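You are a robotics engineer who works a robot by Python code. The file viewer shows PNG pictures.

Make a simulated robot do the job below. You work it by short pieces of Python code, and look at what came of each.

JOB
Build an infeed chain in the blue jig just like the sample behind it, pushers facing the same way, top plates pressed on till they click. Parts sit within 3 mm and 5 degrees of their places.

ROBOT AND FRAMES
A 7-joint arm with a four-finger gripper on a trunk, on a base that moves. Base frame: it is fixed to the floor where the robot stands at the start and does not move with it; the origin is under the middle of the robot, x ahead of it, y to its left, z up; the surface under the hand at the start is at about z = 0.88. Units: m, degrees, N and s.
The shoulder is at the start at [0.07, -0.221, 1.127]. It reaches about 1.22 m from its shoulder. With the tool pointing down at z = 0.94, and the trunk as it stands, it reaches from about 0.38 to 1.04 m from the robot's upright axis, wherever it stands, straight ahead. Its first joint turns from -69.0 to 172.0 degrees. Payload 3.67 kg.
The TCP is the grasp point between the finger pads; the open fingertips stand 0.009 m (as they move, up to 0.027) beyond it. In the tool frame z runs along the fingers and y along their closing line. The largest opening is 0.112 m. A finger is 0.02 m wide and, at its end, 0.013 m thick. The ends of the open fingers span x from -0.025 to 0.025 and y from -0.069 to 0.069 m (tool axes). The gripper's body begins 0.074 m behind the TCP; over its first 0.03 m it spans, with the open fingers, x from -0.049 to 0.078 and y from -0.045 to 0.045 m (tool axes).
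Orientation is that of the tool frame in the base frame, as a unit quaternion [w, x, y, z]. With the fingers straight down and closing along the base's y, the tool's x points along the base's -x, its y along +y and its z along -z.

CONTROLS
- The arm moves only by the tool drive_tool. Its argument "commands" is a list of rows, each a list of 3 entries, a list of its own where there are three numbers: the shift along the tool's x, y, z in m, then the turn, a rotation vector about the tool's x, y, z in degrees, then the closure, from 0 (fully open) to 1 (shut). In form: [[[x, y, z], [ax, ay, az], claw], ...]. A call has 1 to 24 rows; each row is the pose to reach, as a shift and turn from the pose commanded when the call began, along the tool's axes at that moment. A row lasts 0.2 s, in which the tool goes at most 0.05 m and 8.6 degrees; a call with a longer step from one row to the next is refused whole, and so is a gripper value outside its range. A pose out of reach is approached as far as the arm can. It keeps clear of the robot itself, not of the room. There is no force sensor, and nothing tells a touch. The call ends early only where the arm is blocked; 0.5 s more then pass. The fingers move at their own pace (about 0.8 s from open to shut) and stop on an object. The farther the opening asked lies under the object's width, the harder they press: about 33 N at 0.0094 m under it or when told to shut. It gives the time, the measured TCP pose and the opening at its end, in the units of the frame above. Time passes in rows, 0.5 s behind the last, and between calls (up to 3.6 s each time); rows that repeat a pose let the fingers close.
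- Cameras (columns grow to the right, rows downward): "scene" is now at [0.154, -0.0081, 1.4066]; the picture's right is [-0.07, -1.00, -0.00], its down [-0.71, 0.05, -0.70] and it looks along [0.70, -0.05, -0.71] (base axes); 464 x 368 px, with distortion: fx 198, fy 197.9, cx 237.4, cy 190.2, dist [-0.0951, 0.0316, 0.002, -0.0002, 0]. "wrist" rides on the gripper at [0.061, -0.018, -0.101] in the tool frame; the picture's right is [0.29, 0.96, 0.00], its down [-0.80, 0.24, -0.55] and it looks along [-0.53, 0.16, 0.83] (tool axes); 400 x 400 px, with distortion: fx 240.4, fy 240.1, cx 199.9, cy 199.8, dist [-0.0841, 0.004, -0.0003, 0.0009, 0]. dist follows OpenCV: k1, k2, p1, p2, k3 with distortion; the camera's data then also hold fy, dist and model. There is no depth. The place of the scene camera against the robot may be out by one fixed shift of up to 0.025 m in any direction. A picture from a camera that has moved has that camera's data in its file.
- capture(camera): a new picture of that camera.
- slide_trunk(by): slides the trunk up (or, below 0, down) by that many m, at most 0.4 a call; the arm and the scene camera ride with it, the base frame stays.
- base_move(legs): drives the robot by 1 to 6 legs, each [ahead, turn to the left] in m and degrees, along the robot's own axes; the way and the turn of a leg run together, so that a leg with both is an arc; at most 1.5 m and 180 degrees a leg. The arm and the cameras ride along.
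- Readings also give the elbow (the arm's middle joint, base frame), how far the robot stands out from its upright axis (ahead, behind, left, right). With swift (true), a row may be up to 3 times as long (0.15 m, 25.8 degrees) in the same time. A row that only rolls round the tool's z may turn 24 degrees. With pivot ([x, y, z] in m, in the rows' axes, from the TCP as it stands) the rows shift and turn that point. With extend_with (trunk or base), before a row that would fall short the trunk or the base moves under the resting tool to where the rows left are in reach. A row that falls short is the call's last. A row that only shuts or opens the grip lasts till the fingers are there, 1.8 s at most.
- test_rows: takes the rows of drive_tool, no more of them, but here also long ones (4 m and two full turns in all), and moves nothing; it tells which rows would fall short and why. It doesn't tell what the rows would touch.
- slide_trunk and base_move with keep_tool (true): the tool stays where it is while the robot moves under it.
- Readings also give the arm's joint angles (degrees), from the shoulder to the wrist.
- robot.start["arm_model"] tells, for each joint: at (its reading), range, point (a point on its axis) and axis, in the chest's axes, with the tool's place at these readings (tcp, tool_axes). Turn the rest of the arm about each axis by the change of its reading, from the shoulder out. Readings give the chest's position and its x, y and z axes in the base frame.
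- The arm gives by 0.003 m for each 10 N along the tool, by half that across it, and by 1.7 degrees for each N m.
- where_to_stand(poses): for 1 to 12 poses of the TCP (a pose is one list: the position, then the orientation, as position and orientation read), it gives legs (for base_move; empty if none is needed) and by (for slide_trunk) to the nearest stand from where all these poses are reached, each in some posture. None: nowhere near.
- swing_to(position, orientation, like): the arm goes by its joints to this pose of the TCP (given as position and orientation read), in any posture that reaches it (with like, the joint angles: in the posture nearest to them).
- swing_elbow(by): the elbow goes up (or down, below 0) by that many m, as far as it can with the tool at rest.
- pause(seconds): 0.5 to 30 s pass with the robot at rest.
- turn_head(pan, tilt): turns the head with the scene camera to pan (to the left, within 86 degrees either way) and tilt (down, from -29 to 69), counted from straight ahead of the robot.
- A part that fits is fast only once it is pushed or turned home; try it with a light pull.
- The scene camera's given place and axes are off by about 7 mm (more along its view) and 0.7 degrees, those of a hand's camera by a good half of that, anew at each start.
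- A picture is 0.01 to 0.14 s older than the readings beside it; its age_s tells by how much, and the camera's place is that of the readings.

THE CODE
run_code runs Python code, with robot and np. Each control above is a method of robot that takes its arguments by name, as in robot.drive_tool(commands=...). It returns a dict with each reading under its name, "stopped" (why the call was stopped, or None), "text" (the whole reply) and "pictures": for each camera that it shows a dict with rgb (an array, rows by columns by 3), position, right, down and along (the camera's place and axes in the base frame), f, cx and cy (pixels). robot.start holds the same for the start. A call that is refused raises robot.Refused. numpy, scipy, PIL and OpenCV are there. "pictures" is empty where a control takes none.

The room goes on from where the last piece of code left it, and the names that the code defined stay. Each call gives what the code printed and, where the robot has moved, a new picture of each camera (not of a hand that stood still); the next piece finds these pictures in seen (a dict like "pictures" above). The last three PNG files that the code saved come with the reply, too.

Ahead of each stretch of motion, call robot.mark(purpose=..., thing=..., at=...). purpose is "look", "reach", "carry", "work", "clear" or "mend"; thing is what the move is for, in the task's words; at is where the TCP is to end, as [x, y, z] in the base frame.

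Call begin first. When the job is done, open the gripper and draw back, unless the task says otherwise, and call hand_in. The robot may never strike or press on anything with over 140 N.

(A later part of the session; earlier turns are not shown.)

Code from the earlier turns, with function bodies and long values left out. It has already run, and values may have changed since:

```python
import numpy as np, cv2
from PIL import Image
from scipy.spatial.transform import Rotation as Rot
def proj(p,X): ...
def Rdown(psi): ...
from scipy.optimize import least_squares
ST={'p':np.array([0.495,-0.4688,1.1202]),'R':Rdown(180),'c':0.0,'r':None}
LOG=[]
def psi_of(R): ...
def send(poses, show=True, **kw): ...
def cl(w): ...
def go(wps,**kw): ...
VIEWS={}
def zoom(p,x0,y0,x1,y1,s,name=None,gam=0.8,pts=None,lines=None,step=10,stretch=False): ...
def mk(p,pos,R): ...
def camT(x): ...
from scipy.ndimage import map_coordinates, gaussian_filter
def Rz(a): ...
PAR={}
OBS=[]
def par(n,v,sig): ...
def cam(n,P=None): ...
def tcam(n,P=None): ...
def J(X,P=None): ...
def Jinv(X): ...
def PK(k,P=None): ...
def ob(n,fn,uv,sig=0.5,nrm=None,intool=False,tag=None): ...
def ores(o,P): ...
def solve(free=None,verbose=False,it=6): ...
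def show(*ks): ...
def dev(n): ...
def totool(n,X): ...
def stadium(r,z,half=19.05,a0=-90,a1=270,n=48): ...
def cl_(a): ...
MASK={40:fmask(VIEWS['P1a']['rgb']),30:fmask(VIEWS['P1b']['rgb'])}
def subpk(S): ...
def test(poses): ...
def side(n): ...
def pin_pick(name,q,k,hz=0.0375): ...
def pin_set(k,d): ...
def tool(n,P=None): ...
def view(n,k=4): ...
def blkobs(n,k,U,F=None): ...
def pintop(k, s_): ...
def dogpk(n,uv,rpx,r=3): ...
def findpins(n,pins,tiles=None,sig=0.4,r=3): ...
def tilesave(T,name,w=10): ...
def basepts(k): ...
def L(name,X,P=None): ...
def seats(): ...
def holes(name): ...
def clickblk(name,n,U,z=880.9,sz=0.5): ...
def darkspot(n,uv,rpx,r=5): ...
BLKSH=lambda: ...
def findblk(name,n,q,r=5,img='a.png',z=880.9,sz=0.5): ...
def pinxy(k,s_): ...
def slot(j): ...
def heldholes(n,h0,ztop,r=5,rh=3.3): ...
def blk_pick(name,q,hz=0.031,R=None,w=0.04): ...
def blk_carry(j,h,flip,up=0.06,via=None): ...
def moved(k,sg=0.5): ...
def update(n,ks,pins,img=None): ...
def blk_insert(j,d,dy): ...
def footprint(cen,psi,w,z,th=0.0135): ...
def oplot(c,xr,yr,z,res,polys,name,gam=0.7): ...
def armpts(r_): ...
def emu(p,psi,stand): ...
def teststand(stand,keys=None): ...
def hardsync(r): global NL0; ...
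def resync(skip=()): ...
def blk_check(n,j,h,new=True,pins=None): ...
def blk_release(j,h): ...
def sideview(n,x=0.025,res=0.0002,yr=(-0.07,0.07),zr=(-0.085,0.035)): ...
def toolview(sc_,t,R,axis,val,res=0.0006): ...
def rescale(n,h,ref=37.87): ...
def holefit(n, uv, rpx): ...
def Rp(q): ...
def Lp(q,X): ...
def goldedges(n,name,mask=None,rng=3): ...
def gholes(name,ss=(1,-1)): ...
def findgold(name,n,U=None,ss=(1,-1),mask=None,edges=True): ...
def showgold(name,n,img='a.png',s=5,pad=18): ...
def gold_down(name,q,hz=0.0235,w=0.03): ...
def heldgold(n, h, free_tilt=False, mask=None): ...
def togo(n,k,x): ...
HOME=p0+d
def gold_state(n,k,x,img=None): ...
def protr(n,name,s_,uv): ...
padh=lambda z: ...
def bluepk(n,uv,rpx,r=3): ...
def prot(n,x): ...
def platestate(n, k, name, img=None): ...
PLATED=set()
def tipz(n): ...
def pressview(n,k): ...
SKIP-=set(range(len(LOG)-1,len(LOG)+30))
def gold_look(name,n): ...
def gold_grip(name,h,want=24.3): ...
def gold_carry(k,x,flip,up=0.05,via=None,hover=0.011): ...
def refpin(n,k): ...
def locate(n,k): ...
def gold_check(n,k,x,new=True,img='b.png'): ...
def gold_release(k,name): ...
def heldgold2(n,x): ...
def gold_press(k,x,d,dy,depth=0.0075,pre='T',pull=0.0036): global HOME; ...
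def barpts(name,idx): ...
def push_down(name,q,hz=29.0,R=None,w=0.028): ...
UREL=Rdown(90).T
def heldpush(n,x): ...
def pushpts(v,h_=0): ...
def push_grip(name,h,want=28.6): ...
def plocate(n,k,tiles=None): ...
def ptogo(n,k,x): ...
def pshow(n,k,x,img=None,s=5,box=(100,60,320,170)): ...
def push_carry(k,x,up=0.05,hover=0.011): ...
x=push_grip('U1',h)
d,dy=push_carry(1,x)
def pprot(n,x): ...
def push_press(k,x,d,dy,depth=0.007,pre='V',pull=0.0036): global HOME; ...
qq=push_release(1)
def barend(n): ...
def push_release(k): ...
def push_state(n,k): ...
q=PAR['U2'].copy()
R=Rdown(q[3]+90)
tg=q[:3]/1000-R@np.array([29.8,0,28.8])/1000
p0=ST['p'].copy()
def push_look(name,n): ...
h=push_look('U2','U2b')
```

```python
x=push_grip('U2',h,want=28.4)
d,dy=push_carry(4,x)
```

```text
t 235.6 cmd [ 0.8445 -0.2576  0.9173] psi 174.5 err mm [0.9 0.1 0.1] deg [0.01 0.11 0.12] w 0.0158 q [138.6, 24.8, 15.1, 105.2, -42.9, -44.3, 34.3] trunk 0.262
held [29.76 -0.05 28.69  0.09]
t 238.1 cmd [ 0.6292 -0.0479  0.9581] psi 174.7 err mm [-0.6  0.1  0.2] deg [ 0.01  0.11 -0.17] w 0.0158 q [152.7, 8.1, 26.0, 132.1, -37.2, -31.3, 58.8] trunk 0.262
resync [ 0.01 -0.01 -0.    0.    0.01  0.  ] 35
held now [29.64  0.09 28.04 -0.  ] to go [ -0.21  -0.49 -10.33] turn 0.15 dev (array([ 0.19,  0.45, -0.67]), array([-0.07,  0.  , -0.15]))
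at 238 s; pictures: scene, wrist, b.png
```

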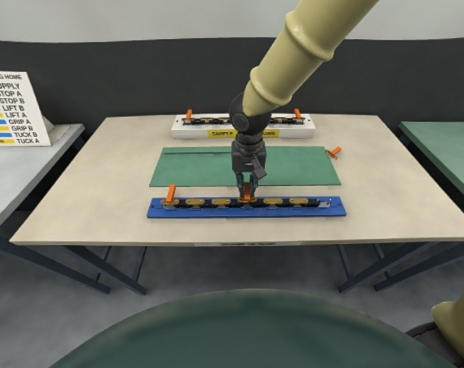

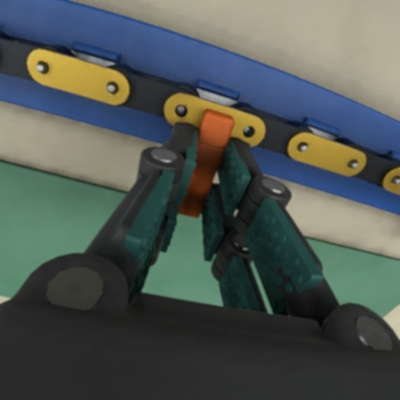

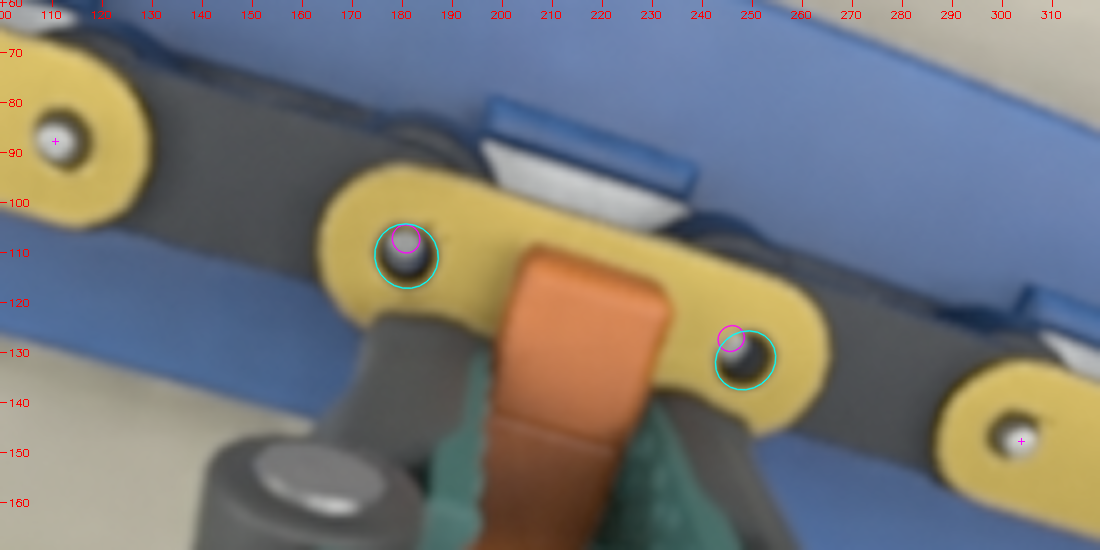

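```python
push_press(4,x,d+[0.0003,0.0002,0],dy)
zoom(VIEWS['B2a'],285,112,390,192,8,'b.png')
```

```text
t 239.3 cmd [ 0.6294 -0.0481  0.9477] psi 174.8 err mm [-1.1  0.   1. ] deg [ 0.12  0.1  -0.21] w 0.0158 q [151.9, 7.4, 25.6, 132.0, -37.5, -30.2, 58.9] trunk 0.262
threaded [([248.73, 132.46], 1.12), ([179.89, 111.35], 1.56)]
t 239.9 cmd [ 0.6294 -0.0481  0.9407] psi 174.8 err mm [ 0.  -0.5  7.3] deg [ 0.01  0.34 -0.21] w 0.0158 q [151.5, 7.6, 25.5, 131.8, -37.3, -30.5, 58.6] trunk 0.262
pressed [([249.66, 132.88], 2.34), ([180.51, 111.52], 1.59)] plate top 25.55
t 240.7 cmd [ 0.6294 -0.0481  0.9513] psi 174.8 err mm [ 0.1 -0.1 -1.7] deg [-0.02 -0.35 -0.21] w 0.0158 q [152.3, 7.3, 25.4, 132.2, -37.3, -29.9, 58.8] trunk 0.262
pulled [([249.78, 132.84], 2.38), ([180.43, 111.72], 2.04)] plate top 28.11
at 241 s; pictures: scene, wrist, a.png, b.png
```

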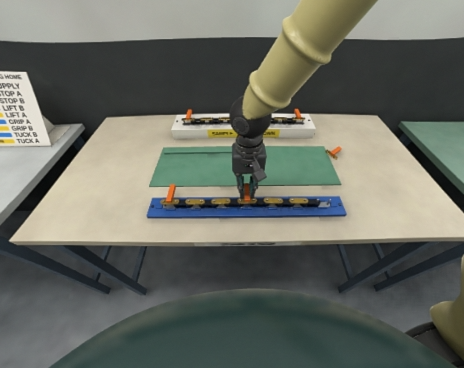

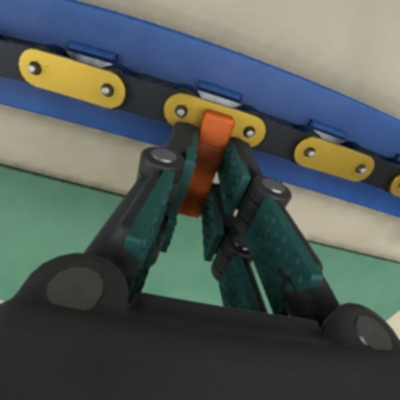

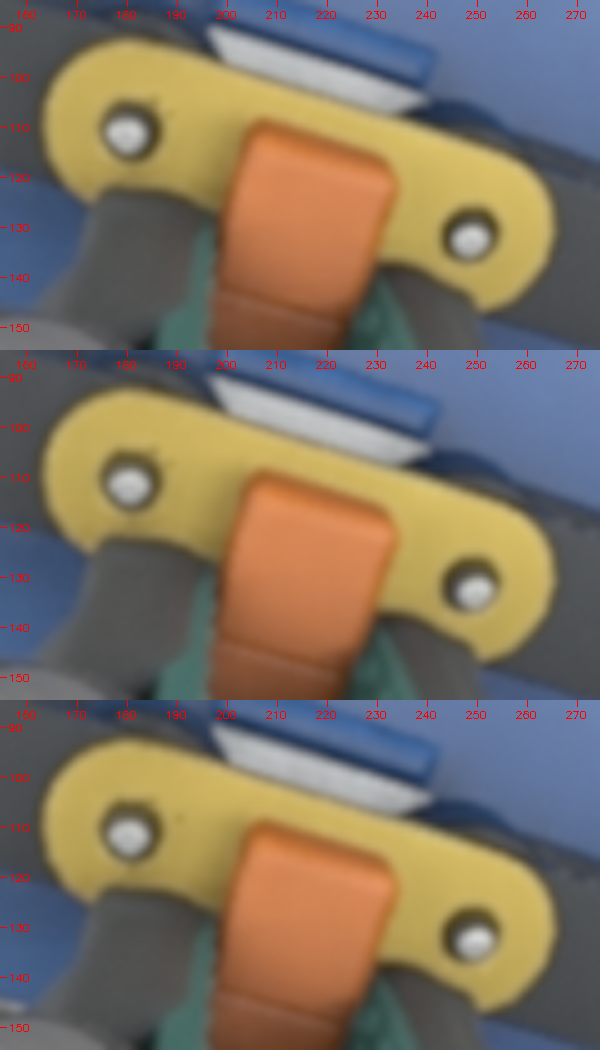

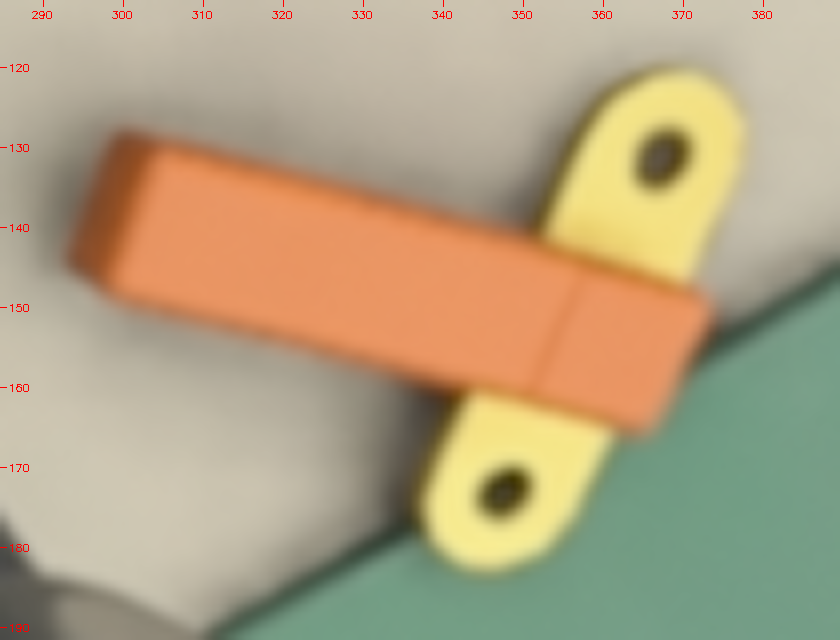

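```python
push_release(4);assert abs(barend('V4z')-barend('V4e'))<2.5
par('U3',[812,-420,886,35,0,-7],[15,15,4,15,6,8])
findgold('U3','P6a',[(85.5,18),(41.5,23.5)],mask=MASK[40],edges=False);findgold('U3','B2a',[(347.7,173),(367.5,131.3)],mask=MASK[40],edges=False)
ob('P6a',barpts('U3',[0,1,2,3]),[(44,13),(61.5,10.5),(83,101.5),(67.5,102.3)],0.7,tag='bar');o1=OBS[-1]
ob('B2a',barpts('U3',[0,1,2,3]),[(374.5,150),(366,166.7),(298,148.5),(304.5,130)],0.7,tag='bar');o2=OBS[-1]
solve(['U3','vP6a','vB2a','bar']);show('U3','bar');print((ores(o1,PAR)*.7).round(1),(ores(o2,PAR)*.7).round(1))
q=PAR['U3'].copy();Rg=Rp(q)@UREL.T;print(psi_of(Rg),Rg.round(3))
tg=q[:3]/1000-Rg@np.array([29.8,0,28.8])/1000;print(tg)
for w_ in (0.028,0.024):
    print(w_,[round(float((tg+Rg@[a,b*(w_/2+0.0125),0.0275])[2]),4) for a in(.025,-.025) for b in(1,-1)])
print('plate underside',Lp(q,[[28,0,-2.5],[-28,0,-2.5],[7.5,-58,-2.5],[-7.5,-58,-2.5]]).round(4))
```

```text
t 241.4 cmd [ 0.6294 -0.0481  0.948 ] psi 174.8 err mm [-0.7  0.7 -0.3] deg [-0.02 -0.35  0.36] w 0.0277 q [152.1, 7.0, 25.4, 132.3, -37.6, -29.5, 58.6] trunk 0.262
V4z plate [-0.21 -0.79 26.25] [0.95 0.   0.  ] pins out [np.float64(2.09), np.float64(0.51)] bar end row 215.8
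U3 P6a [ 810.1  -412.77  885.86   33.32    0.01   -8.05] [ 0. -0. -0.  0.] [-0.26 -0.4 ]
U3 B2a [ 809.9  -412.81  885.64   33.27    0.01   -7.76] [-0.1  0.  -0.3  0.1] [-0.26 -0.4 ]
U3 [ 809.47 -412.83  886.27   33.17    2.44   -7.79] +- [0.27 0.29 0.55 0.24 0.67 0.49]
bar [  7.51   5.56 -57.54   9.53] +- [0.12 0.16 0.25 0.35]
[-0.5  0.2  0.3  0.1  0.3  0.2 -0.5 -0.2] [-0.6 -0.9 -0.5 -0.7 -0.3  0.2  0.3  0.2]
123.50610133102694 [[-0.552  0.829  0.09 ]
 [ 0.833  0.542  0.11 ]
 [ 0.042  0.136 -0.99 ]]
[ 0.82330855 -0.44081328  0.9135214 ]
0.028 [0.8909, 0.8838, 0.8888, 0.8817]
0.024 [0.8907, 0.884, 0.8886, 0.8819]
plate underside [[ 0.8329 -0.3974  0.8876]
 [ 0.7865 -0.4277  0.88  ]
 [ 0.8479 -0.4568  0.8824]
 [ 0.8355 -0.4649  0.8803]]
at 241 s; pictures: scene, wrist, b.png
```

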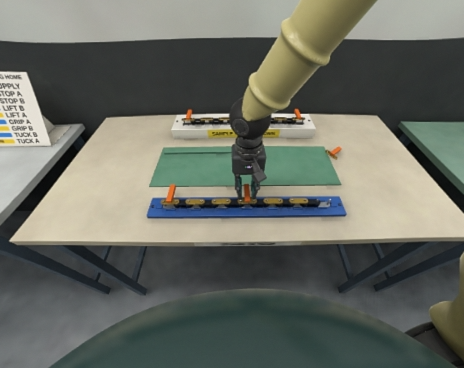

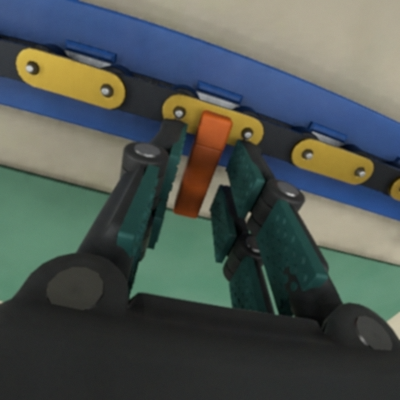

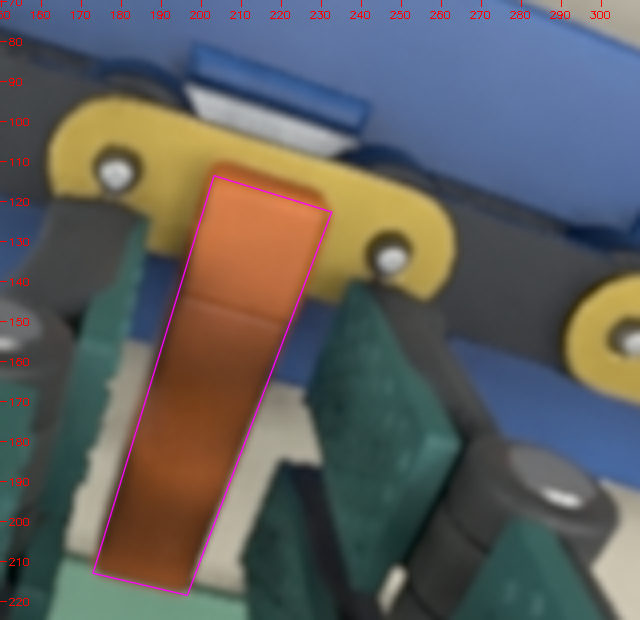

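```python
def shift(n1,n2,uv,r=9,m=6):
    g=lambda n:cv2.resize(np.sqrt(VIEWS[n]['rgb']).astype(np.float32),None,fx=3,fy=3,interpolation=cv2.INTER_CUBIC)
    a,b=g(n1),g(n2);u,v=int(uv[0])*3,int(uv[1])*3;r*=3;m*=3
    i,j,s_=subpk(cv2.matchTemplate(b[v-r-m:v+r+m,u-r-m:u+r+m],a[v-r:v+r,u-r:u+r],cv2.TM_CCOEFF_NORMED));return np.array([j-m,i-m])/3,s_
def moved3d(n1,n2,X,r=6):
    uv=proj(cam(n1),X);d_,s_=shift(n1,n2,uv,r);return (uv+d_-proj(cam(n2),X)).round(2),round(float(s_),2)
for n2 in('V4d','V4e','V4z'):
    print(n2)
    for k,sx in((5,1),(5,-1),(4,1),(4,-1),(3,1),(3,-1)):
        print('  ',k,sx,'rail',moved3d('V4c',n2,J([PK(k)+sx*13.4,12,4.3]),4),'pin',moved3d('V4c',n2,L('L%d'%k,[sx*19.05,0,27]),7))
Image.fromarray(np.vstack([zoom(VIEWS[n],10,35,390,185,3,gam=0.6) for n in('V4c','V4z')])).save('a.png')
```

```text
V4d
   5 1 rail (array([1.47, 2.19]), 0.99) pin (array([1.65, 2.12]), 1.0)
   5 -1 rail (array([1.7, 2.1]), 0.97) pin (array([1.79, 2.1 ]), 0.99)
   4 1 rail (array([0.95, 1.9 ]), 0.98) pin (array([0.43, 1.86]), 0.92)
   4 -1 rail (array([0.96, 1.97]), 0.99) pin (array([1.25, 2.1 ]), 0.97)
   3 1 rail (array([-0.6 ,  1.58]), 0.95) pin (array([0.08, 1.63]), 0.99)
   3 -1 rail (array([0.39, 1.92]), 0.98) pin (array([0.47, 1.77]), 0.99)
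V4e
   5 1 rail (array([0.98, 2.58]), 0.98) pin (array([-0.93,  2.87]), 1.0)
   5 -1 rail (array([1.  , 1.95]), 0.98) pin (array([-0.22,  2.17]), 1.0)
   4 1 rail (array([0.38, 2.32]), 0.96) pin (array([0.54, 3.26]), 0.93)
   4 -1 rail (array([0.84, 2.24]), 0.96) pin (array([0.07, 3.21]), 0.97)
   3 1 rail (array([0.19, 1.9 ]), 0.98) pin (array([0.65, 2.23]), 0.99)
   3 -1 rail (array([0.42, 1.72]), 0.97) pin (array([1.81, 3.27]), 0.99)
V4z
   5 1 rail (array([1.5 , 2.73]), 0.95) pin (array([1.37, 3.16]), 1.0)
   5 -1 rail (array([1.22, 2.01]), 0.96) pin (array([1.28, 2.52]), 1.0)
   4 1 rail (array([1.15, 2.79]), 0.94) pin (array([-0.35,  2.67]), 0.85)
   4 -1 rail (array([1.59, 2.55]), 0.97) pin (array([0.14, 3.13]), 0.89)
   3 1 rail (array([0.29, 2.28]), 0.96) pin (array([0.17, 2.32]), 0.99)
   3 -1 rail (array([0.9 , 1.96]), 0.96) pin (array([0.3 , 2.66]), 0.99)
at 241 s; pictures: a.png
```

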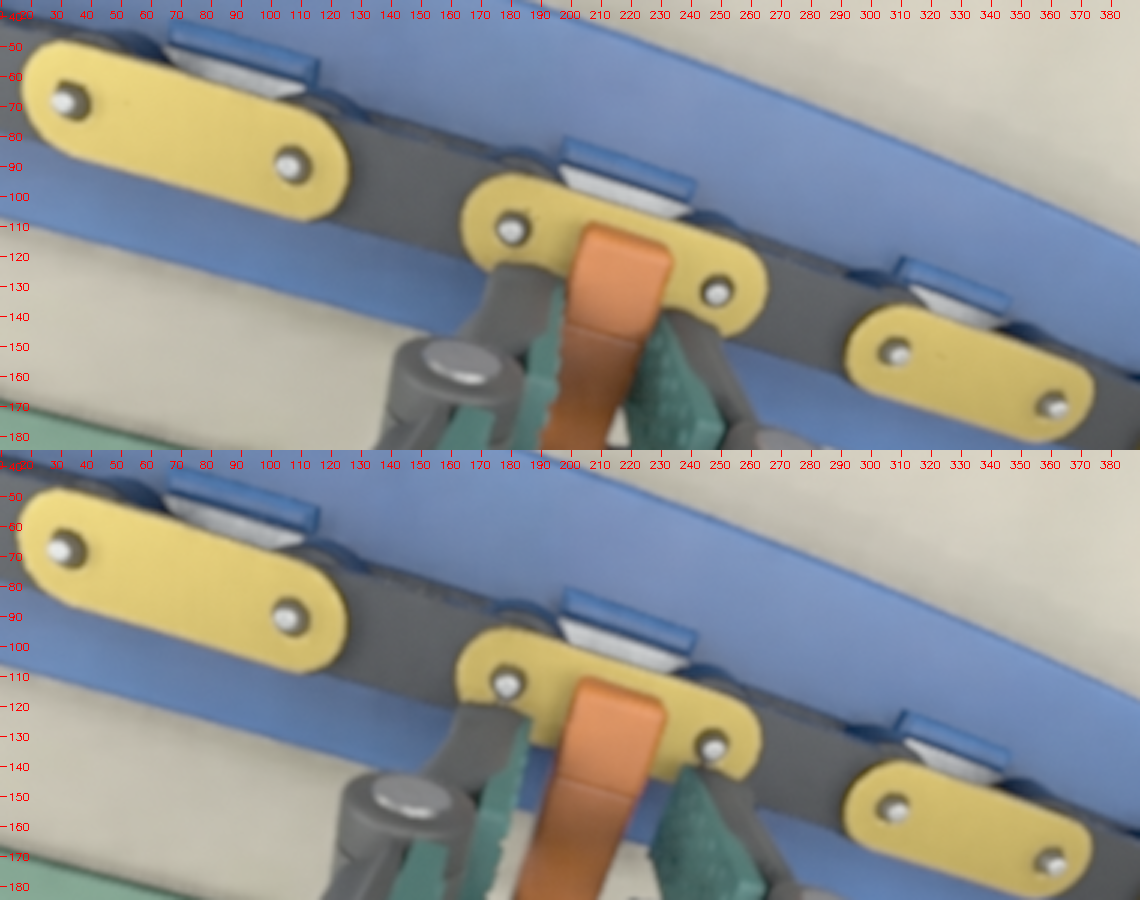

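```python
robot.mark(purpose="reach",thing="third pusher plate",at=tg.tolist())
p0=ST['p'].copy();wp=[(p0+[0,0,0.04],ST['R'],ST['c']),(tg-Rg@[0,0,0.06],Rg,cl(0.027)),(tg-Rg@[0,0,0.025],Rg,cl(0.027))]
test(wp+[(tg,Rg,.7)])
go(wp,blend=0.55,v=0.045);resync();print(ST['r']['chest axes'][2],ST['r']['elbow'])
view('U3a');findgold('U3','U3a',mask=MASK[30]);c=cam('U3a')
zoom(c,150,70,290,215,6,'a.png',gam=0.8,lines=[proj(c,cl_(barpts('U3',[0,1,2,3])(PAR))),proj(c,Lp(PAR['U3'],cl_(stadium(9,0))))])
```

```text
every row is in reach
t 245.1 cmd [ 0.8211 -0.4436  0.9383] psi 123.5 err mm [ 0.3 -0.1  0.4] deg [-0.1   0.27 -0.06] w 0.0277 q [148.0, 34.4, -2.6, 103.5, -31.1, -40.2, 58.2] trunk 0.262
resync [ 0.02 -0.01  0.04 -0.01  0.    0.  ] 36
[0.0003, -0.0006, 1.0] [0.4379, -0.4926, 1.4741]
U3 U3a [ 809.5  -412.84  886.3    33.32    2.34   -7.59] [ 0.   0.  -0.1 -0.1] [-0.26 -0.41]
at 245 s; pictures: scene, wrist, a.png
```

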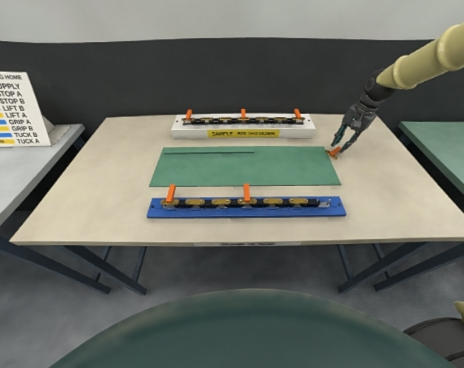

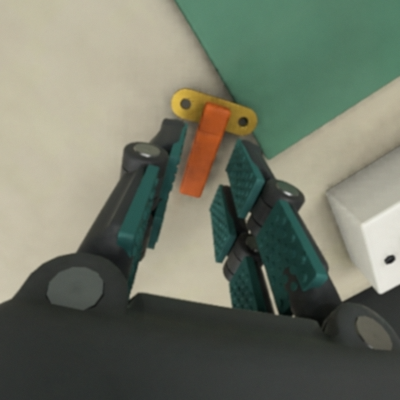

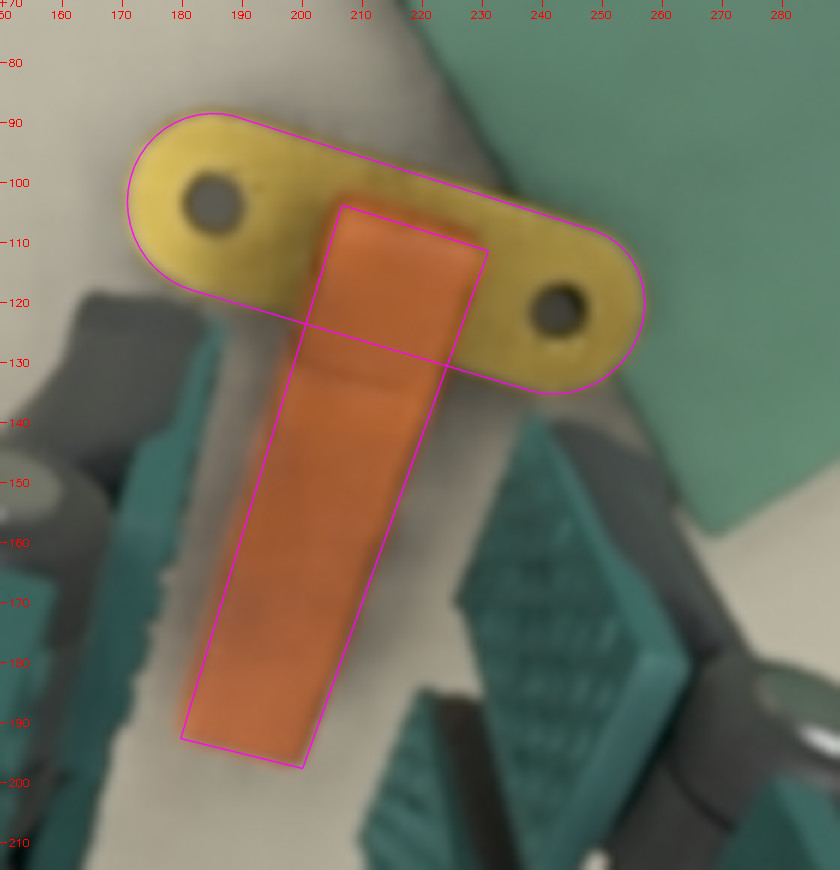

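```python
q=PAR['U3'].copy();Rg=Rp(q)@UREL.T
h=push_down('U3',q,hz=29.0,R=Rg,w=0.027)
assert abs(h[1])<2.5 and abs(h[2]-29)<1.8
x=push_grip('U3',h,want=28.8)
def barpitch(n,x):
    c=tcam(n);out=[]
    for a in(-2,2):
        X=np.array([x[0]-57.5,x[1]-2.5,x[2]-9.5-57.5*np.tan(np.radians(a))])/1000;out.append(proj(c,X)[1])
    return round(float(-2+4*(barend(n)-out[0])/(out[1]-out[0])),2)
print('bar up by',barpitch('U1g',[30.36,-0.07,28.0]),barpitch('U2g',[29.76,-0.05,28.69]),barpitch('U3g',x))
d,dy=push_carry(7,x,up=0.065);print(barpitch('V7b',x))
```

```text
t 246.1 cmd [ 0.8245 -0.4409  0.9138] psi 123.6 err mm [0.2 0.2 0.6] deg [ 0.1   0.15 -0.18] w 0.0277 q [145.4, 34.2, -2.1, 103.1, -30.9, -38.1, 58.1] trunk 0.262
U3 U3b [ 809.51 -412.84  886.26   33.43    2.23   -7.28] [ 0.2  0.1 -0.2 -1. ] [-0.26 -0.4 ]
in hand before grip [29.69 -0.2  30.05] axes [ 0.25 -0.21 -0.28] (array([-1.01,  0.15,  0.96]), array([ 0.08,  0.13, -0.16]))
t 247.1 cmd [ 0.8244 -0.4408  0.9126] psi 123.6 err mm [1.1 0.6 0.3] deg [ 0.31  0.05 -0.34] w 0.016 q [145.3, 34.7, -1.9, 103.2, -31.6, -38.2, 58.5] trunk 0.262
held [28.63  0.43 29.82 -0.32]
bar up by 0.06 0.03 1.32
t 249.6 cmd [ 0.6048 -0.2755  0.9592] psi 175.1 err mm [1.9 1.7 0.6] deg [ 0.11 -0.   -0.04] w 0.016 q [162.6, 27.5, 1.8, 137.3, -51.0, -35.3, 43.1] trunk 0.262
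resync [ 0.07  0.07  0.06  0.    0.   -0.  ] 39
held now [29.05  0.11 28.39 -0.25] to go [ -0.85  -0.69 -11.65] turn 0.08 dev (array([0.71, 0.58, 0.65]), array([ 0.01, -0.13, -0.08]))
1.3
at 250 s; pictures: scene, wrist, a.png, b.png
```

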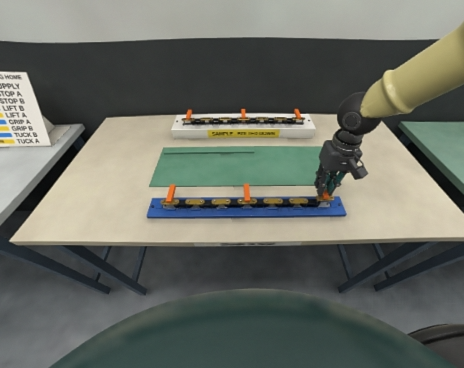

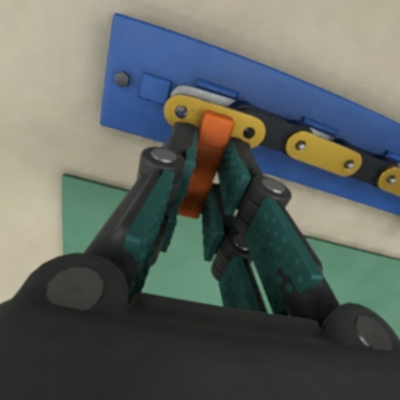

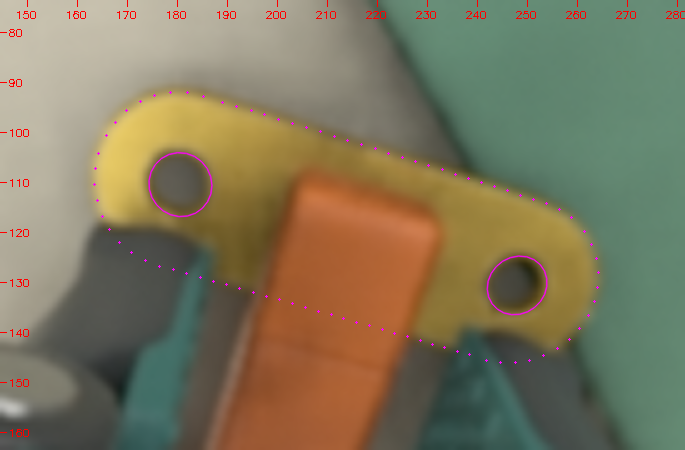

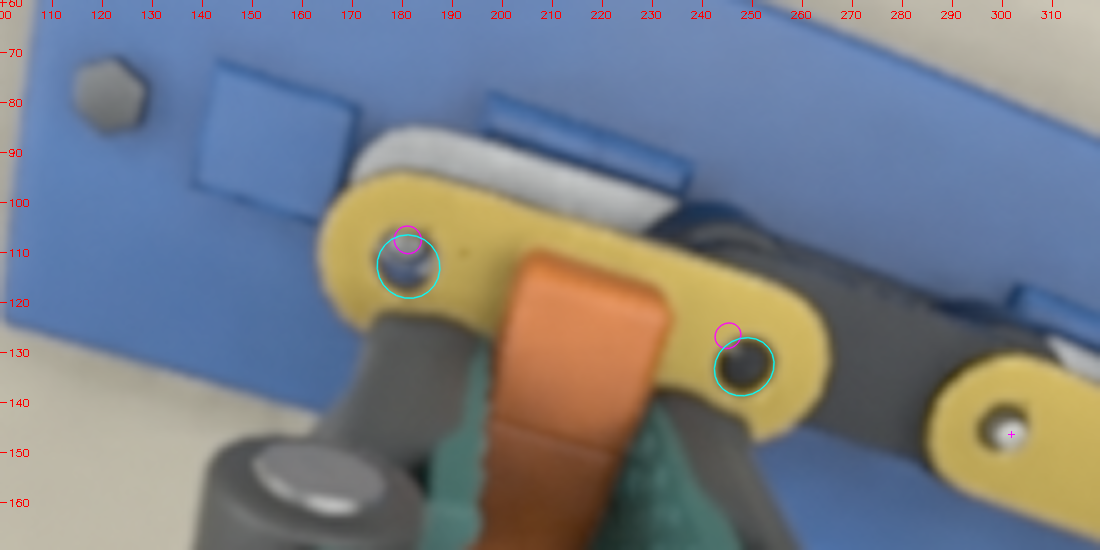

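```python
m=np.zeros((400,400),np.uint8);cv2.fillPoly(m,[np.array([[171,120],[197,124],[232,134],[252,141],[250,170],[160,170]])],1);MASK[16]=m>0
def heldpush2(n,x):
    t,R=tool(n);nm='H'+n;par(nm,np.r_[(t+R@x[:3]/1000)*1000,psi_of(R)-90,0,0],[2,2,2,1,.2,.2])
    for _ in range(3): goldedges(n,nm,MASK[16],rng=2);solve([nm])
    q=PAR[nm];OBS[:]=[o for o in OBS if o['tag']!=nm+'e'];return np.r_[totool(n,q[:3]/1000)*1000,(psi_of(R)-90-q[3]+90)%180-90]
b1=heldpush2('V1b',np.array([30.36,-0.07,28.0]))-[30.36,-0.07,28.0,0.12];b2=heldpush2('V4b',np.array([29.76,-0.05,28.69]))-[29.76,-0.05,28.69,0.09];print(b1.round(2),b2.round(2))
x=heldpush2('V7b',x)-(b1+b2)/2;print(x.round(2),barpitch('V7b',x))
d,dy=ptogo('V7b',7,x);print(d*1000,dy);pshow('V7b',7,x,'b.png',s=4,box=(150,80,280,160))
assert abs(barpitch('V7b',x))<1.0
push_press(7,x,d,dy)
```

```text
[-0.35  0.03  0.23 -0.03] [-0.21  0.01 -0.03 -0.32]
[29.36  0.07 28.15 -0.11] 0.67
[ -0.08097555  -0.40318844 -13.31906906] 0.29685997724243407
t 250.5 cmd [ 0.6048 -0.2757  0.9459] psi 175.4 err mm [0.5 0.8 0.8] deg [ 0.11 -0.12  0.12] w 0.016 q [161.1, 26.9, 1.4, 137.4, -52.0, -33.4, 43.3] trunk 0.262
threaded [([249.19, 134.15], 2.27), ([180.32, 112.65], 1.52)]
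t 251.1 cmd [ 0.6048 -0.2757  0.9389] psi 175.4 err mm [1.7 0.3 8. ] deg [0.01 0.22 0.01] w 0.016 q [160.6, 26.8, 1.5, 137.1, -51.8, -33.5, 43.2] trunk 0.262
pressed [([249.63, 134.18], 2.63), ([180.11, 112.38], 1.09)] plate top 25.19
t 251.8 cmd [ 0.6048 -0.2757  0.9495] psi 175.4 err mm [ 1.1  0.4 -1.1] deg [-0.25 -0.34  0.01] w 0.016 q [161.3, 26.4, 1.2, 137.5, -51.9, -33.0, 43.4] trunk 0.262
pulled [([249.61, 134.23], 2.67), ([180.14, 112.45], 1.21)] plate top 27.59
at 252 s; pictures: scene, wrist, b.png, a.png
```

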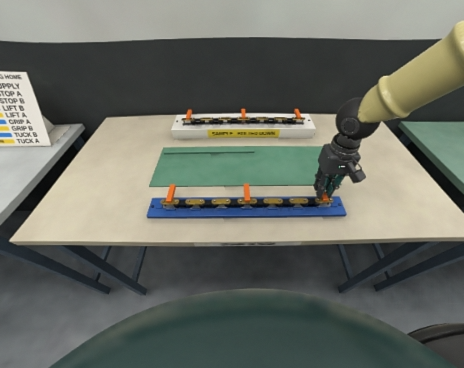

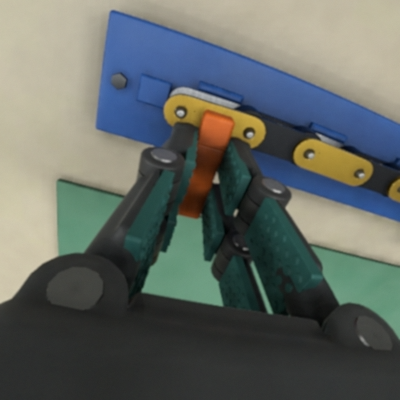

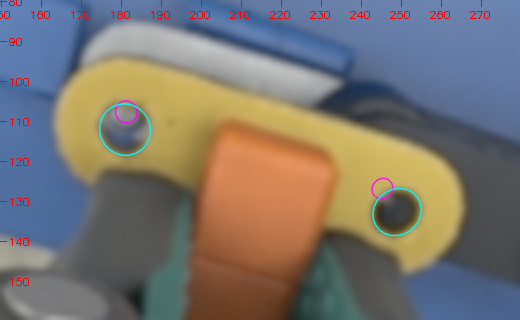

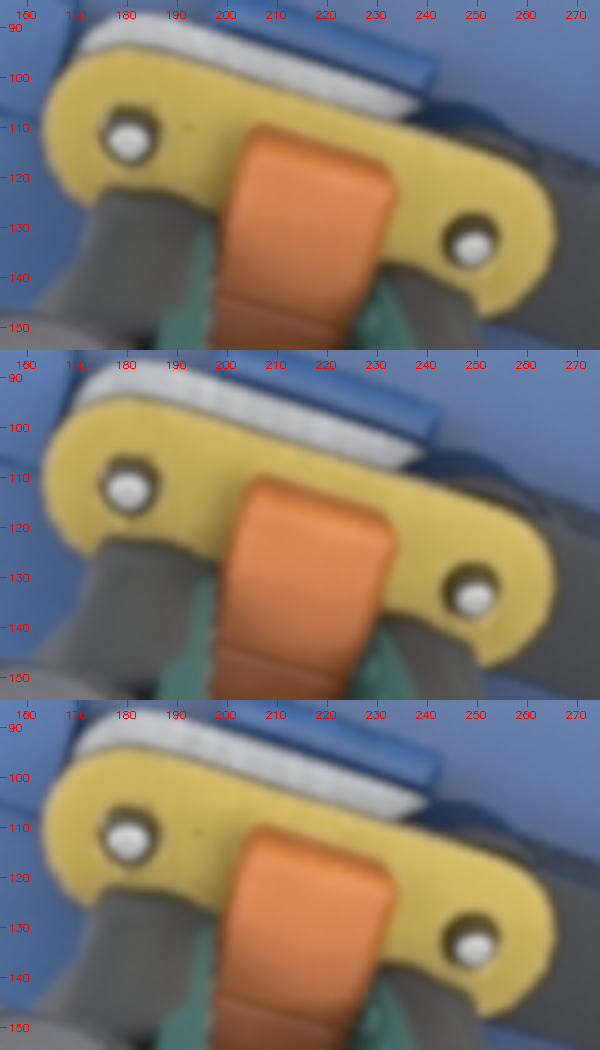

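```python
print(push_release(7))
try:
    print(barend('V7z'), barend('V7e'))
except Exception as e:
    print('barend', e)
```

```text
t 253.2 cmd [ 0.6048 -0.2757  0.9462] psi 175.4 err mm [-0.4  2.  -0. ] deg [0.12 0.22 0.01] w 0.0277 q [160.9, 26.6, 1.3, 137.3, -51.6, -33.4, 43.1] trunk 0.262
V7z plate [-0.31 -0.24 27.24] [ 1.75 -0.03  0.12] pins out [np.float64(1.26), np.float64(-1.17)] bar end row 217.1
[ 576.74209252 -272.95544084  920.20561783   85.81372392   -0.03352731    0.12155702]
217.0509076844519 215.87354200275146
at 253 s; pictures: scene, wrist, b.png
```

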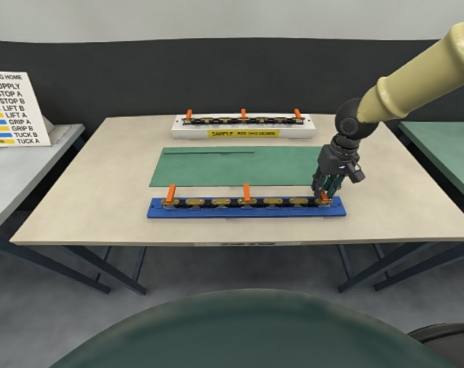

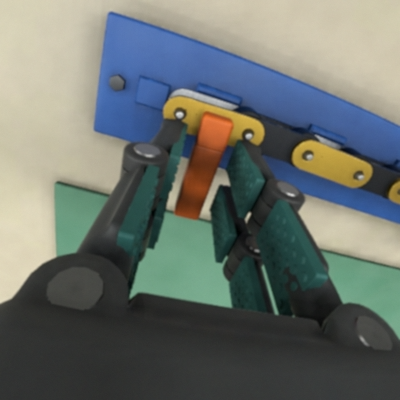

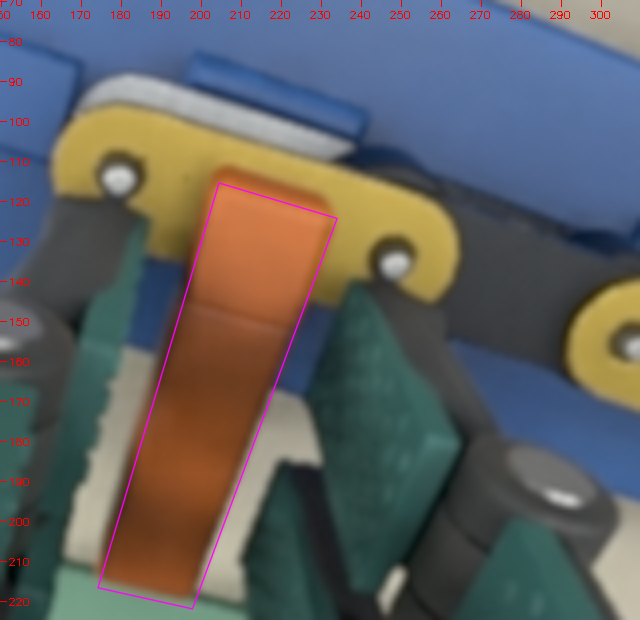

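```python
print([k for k in VIEWS if k.startswith('V7') or k.startswith('V4') or k.startswith('V1')])
for n in [k for k in VIEWS if k.startswith('V7')]:
    try:
        print(n, tool(n)[0].round(4))
    except Exception as e: print(n, e)
```

```text
['V1b', 'V1c', 'V1d', 'V1e', 'V1z', 'V4b', 'V4c', 'V4d', 'V4e', 'V4z', 'V7b', 'V7c', 'V7d', 'V7e', 'V7z']
V7b [ 0.6056 -0.2748  0.9599]
V7c [ 0.605  -0.2753  0.9472]
V7d [ 0.6059 -0.2754  0.9462]
V7e [ 0.6054 -0.276   0.9489]
V7z [ 0.605  -0.2748  0.9468]
at 253 s; pictures: none, as the robot has not moved
```

```python
ims=[zoom(VIEWS[n],130,65,280,165,5,gam=0.8) for n in ('V7c','V7d','V7e','V7z')]
Image.fromarray(np.vstack([np.hstack(ims[:2]),np.hstack(ims[2:])])).save('a.png')
ims=[zoom(VIEWS[n],130,65,280,165,5,gam=0.8) for n in ('V4d','V4z','V1d','V1z')]
Image.fromarray(np.vstack([np.hstack(ims[:2]),np.hstack(ims[2:])])).save('b.png')
for n in ['V1d','V1e','V1z','V4d','V4e','V4z','V7c','V7d','V7e','V7z']:
    k=int(n[1])
    if 'W'+n in PAR:
        q=PAR['W'+n];print(n,(Jinv(q[:3]/1000)-[PK(k),0,0]).round(2),q[3:].round(2), PAR['v'+n].round(2))
```

```text
V1z [-0.42 -0.88 25.31] [84.31  0.02 -0.06] [ 0.58  0.32  0.12 -0.02 -0.02 -0.  ]
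V4z [-0.21 -0.79 26.25] [85.02  0.    0.  ] [ 0.5   0.37 -0.26 -0.02 -0.04 -0.03]
V7z [-0.31 -0.24 27.24] [85.81 -0.03  0.12] [ 0.48  0.19  0.24 -0.02 -0.01 -0.03]
at 253 s; pictures: a.png, b.png
```

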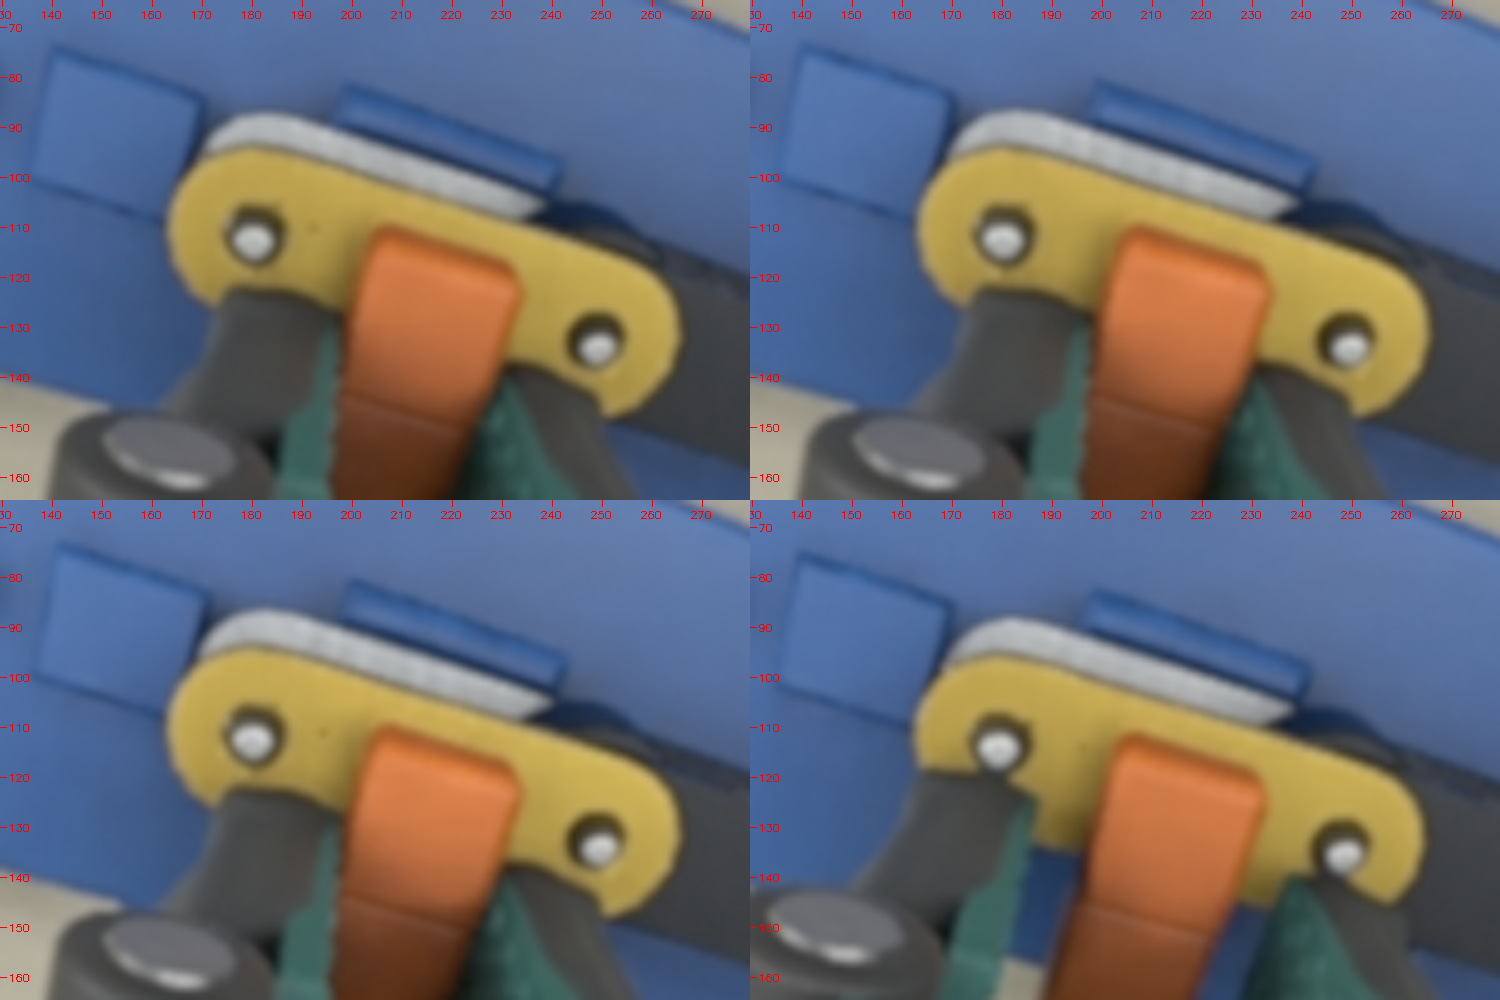

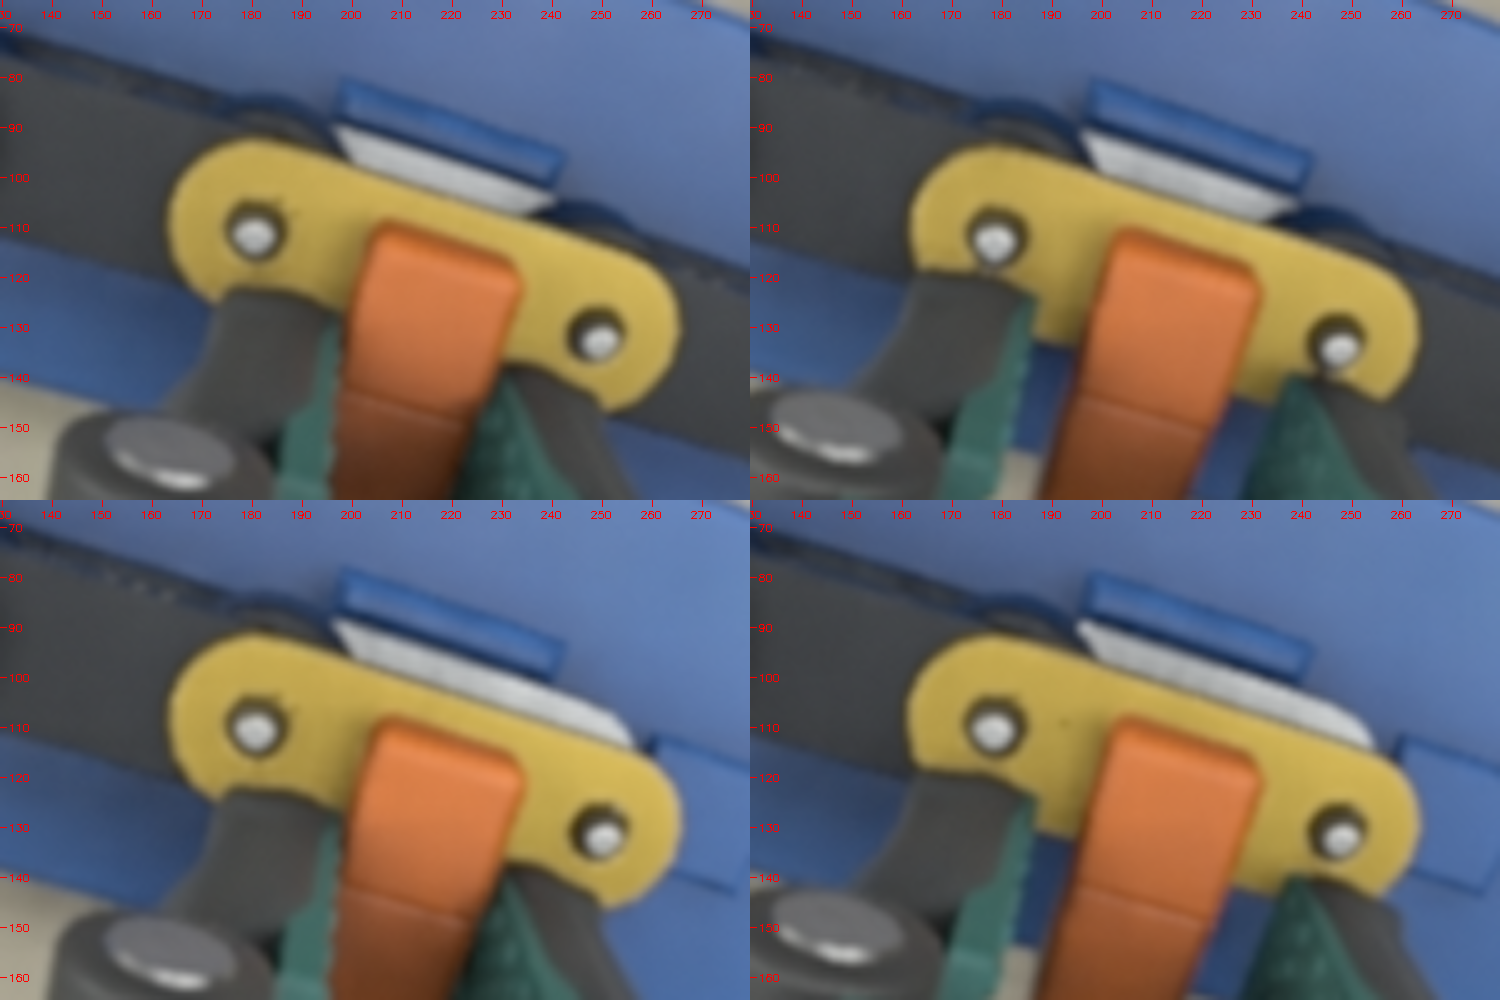

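```python
print([ (n,tool(n)[0].round(4)) for n in ('V1z','V4z','V7z')])
c0=cam('V7z'); print({k:v for k,v in c0.items() if k!='rgb'} if isinstance(c0,dict) else c0)
```

```text
[('V1z', array([0.6541, 0.18  , 0.9471])), ('V4z', array([ 0.6293, -0.0472,  0.9481])), ('V7z', array([ 0.605 , -0.2748,  0.9468]))]
{'position': array([ 0.54278332, -0.28949285,  1.04635298]), 'right': array([-0.21263694,  0.97707053,  0.01089531]), 'down': array([0.81461502, 0.17110246, 0.55418978]), 'along': array([ 0.53961829,  0.12671671, -0.83231904]), 'f': 240.4, 'cx': 199.9, 'cy': 199.8, 'fy': 240.1, 'dist': array([-0.0841,  0.004 , -0.0003,  0.0009,  0.    ]), 'model': 'radial', 'age_s': 0.025, 'read': {'stopped': None, 'taken': ''}, 'cmd': (array([ 0.60481532, -0.2756536 ,  0.94622776]), array([[-0.99678456,  0.08012821, -0.00008528],
       [ 0.0801282 ,  0.99678456,  0.00006927],
       [ 0.00009055,  0.00006221, -0.99999999]]), 0.75), 'r': {'stopped': None, 'text': "time_s: 253.2\nposition: [0.6044, -0.2737, 0.9462]\norientation: [-0.002, 0.04, 0.999, 0.001]\ngrip_width: 0.0277\njoint angles: [160.9, 26.6, 1.3, 137.3, -51.6, -33.4, 43.1]\nelbow: [0.3685, -0.4266, 1.5575]\njoints allow a turn about the tool's z of: [220.0, -230.0]\ntrunk travel left (down, up): [-0.578, 0.262]\nrobot x, y, heading: [0.111, 0.0233, -0.2]\nstands out: [0.566, 0.28, 0.3, 0.54]\nchest position: [0.1115, 0.0259, 1.1304]\nchest axes: [[1.0, -0.0016, 0.0], [0.0016, 1.0, 0.0003], [0.0, -0.0003, 1.0]]\nhead pan, tilt: [-6.0, 49.9]", 'time_s': 253.2, 'position': [0.6044, -0.2737, 0.9462], 'orientation': [-0.002, 0.04, 0.999, 0.001], 'grip_width': 0.0277, 'joint angles': [160.9, 26.6, 1.3, 137.3, -51.6, -33.4, 43.1], 'elbow': [0.3685, -0.4266, 1.5575], "joints allow a turn about the tool's z of": [220.0, -230.0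], 'trunk travel left (down, up)': [-0.578, 0.262], 'robot x, y, heading': [0.111, 0.0233, -0.2], 'stands out': [0.566, 0.28, 0.3, 0.54], 'chest position': [0.1115, 0.0259, 1.1304], 'chest axes': [[1.0, -0.0016, 0.0], [0.0016, 1.0, 0.0003], [0.0, -0.0003, 1.0]], 'head pan, tilt': [-6.0, 49.9]}, 'stand': 'st3', 't0': array([ 0.60497724, -0.27498558,  0.94654236]), 'R0': array([[-0.99678134,  0.08013948, -0.00214931],
       [ 0.08013822,  0.99678354,  0.00066551],
       [ 0.00219573,  0.00049112, -0.99999747]])}
at 253 s; pictures: none, as the robot has not moved
```

```python
cp,cR=camT(PAR['cx'])
pts=np.array([[0.6245,0.182,0.918],[0.616,0.106,0.918],[0.608,0.03,0.918],[0.600,-0.045,0.918],[0.592,-0.121,0.918],[0.585,-0.197,0.918],[0.577,-0.273,0.918]])
for p,psi in (([0.57,-0.28,1.08],175.4),([0.57,-0.15,1.10],175.4),([0.56,-0.12,1.12],175.4),([0.56,-0.10,1.12],180),([0.56,-0.10,1.12],170)):
    R=Rdown(psi);c=mk(VIEWS['V7z'],np.array(p)+R@cp,R@cR)
    print(p,psi,proj(c,pts).round(0).tolist())
test([(ST['p']+[0,0,0.05],ST['R'],0.75),([0.56,-0.12,1.12],ST['R'],0)])
```

```text
[0.57, -0.28, 1.08] 175.4 [[470.0, 219.0], [443.0, 207.0], [410.0, 194.0], [370.0, 179.0], [323.0, 161.0], [267.0, 142.0], [203.0, 121.0]]
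[0.57, -0.15, 1.1] 175.4 [[405.0, 198.0], [368.0, 184.0], [324.0, 169.0], [275.0, 152.0], [218.0, 133.0], [155.0, 114.0], [89.0, 93.0]]
[0.56, -0.12, 1.12] 175.4 [[378.0, 193.0], [340.0, 180.0], [296.0, 164.0], [247.0, 148.0], [192.0, 130.0], [133.0, 113.0], [71.0, 94.0]]
[0.56, -0.1, 1.12] 180 [[357.0, 202.0], [320.0, 186.0], [277.0, 168.0], [229.0, 147.0], [175.0, 125.0], [115.0, 103.0], [53.0, 79.0]]
[0.56, -0.1, 1.12] 170 [[380.0, 177.0], [337.0, 166.0], [289.0, 154.0], [236.0, 142.0], [179.0, 129.0], [118.0, 117.0], [57.0, 105.0]]
every row is in reach
at 253 s; pictures: scene, wrist
```

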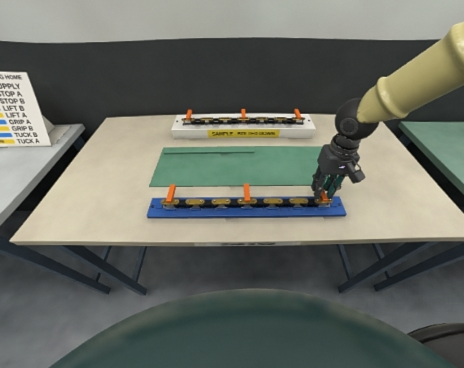

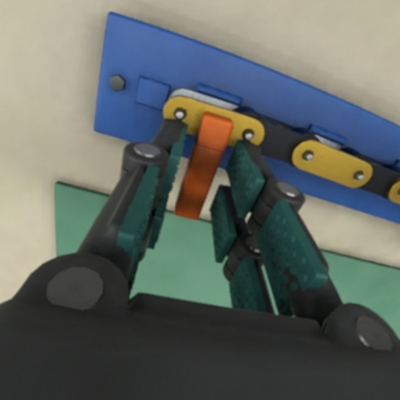

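```python
print(list(MASK.keys()))
w=robot.start['pictures']['wrist']['rgb'].copy()
print(robot.start['grip_width'])
cols=[(255,0,0),(0,0,255),(255,0,255)]
for (p,psi),col in zip((([0.60,-0.12,1.11],175.4),([0.62,-0.12,1.10],175.4),([0.58,-0.12,1.11],175.4)),cols):
    R=Rdown(psi);c=mk(VIEWS['V7z'],np.array(p)+R@cp,R@cR)
    for u,v in proj(c,pts): cv2.circle(w,(int(u),int(v)),4,col,-1)
Image.fromarray(cv2.resize(w,None,fx=2,fy=2)).save('a.png')
```

```text
[40, 30, 18, 16]
0.1119
at 253 s; pictures: a.png
```

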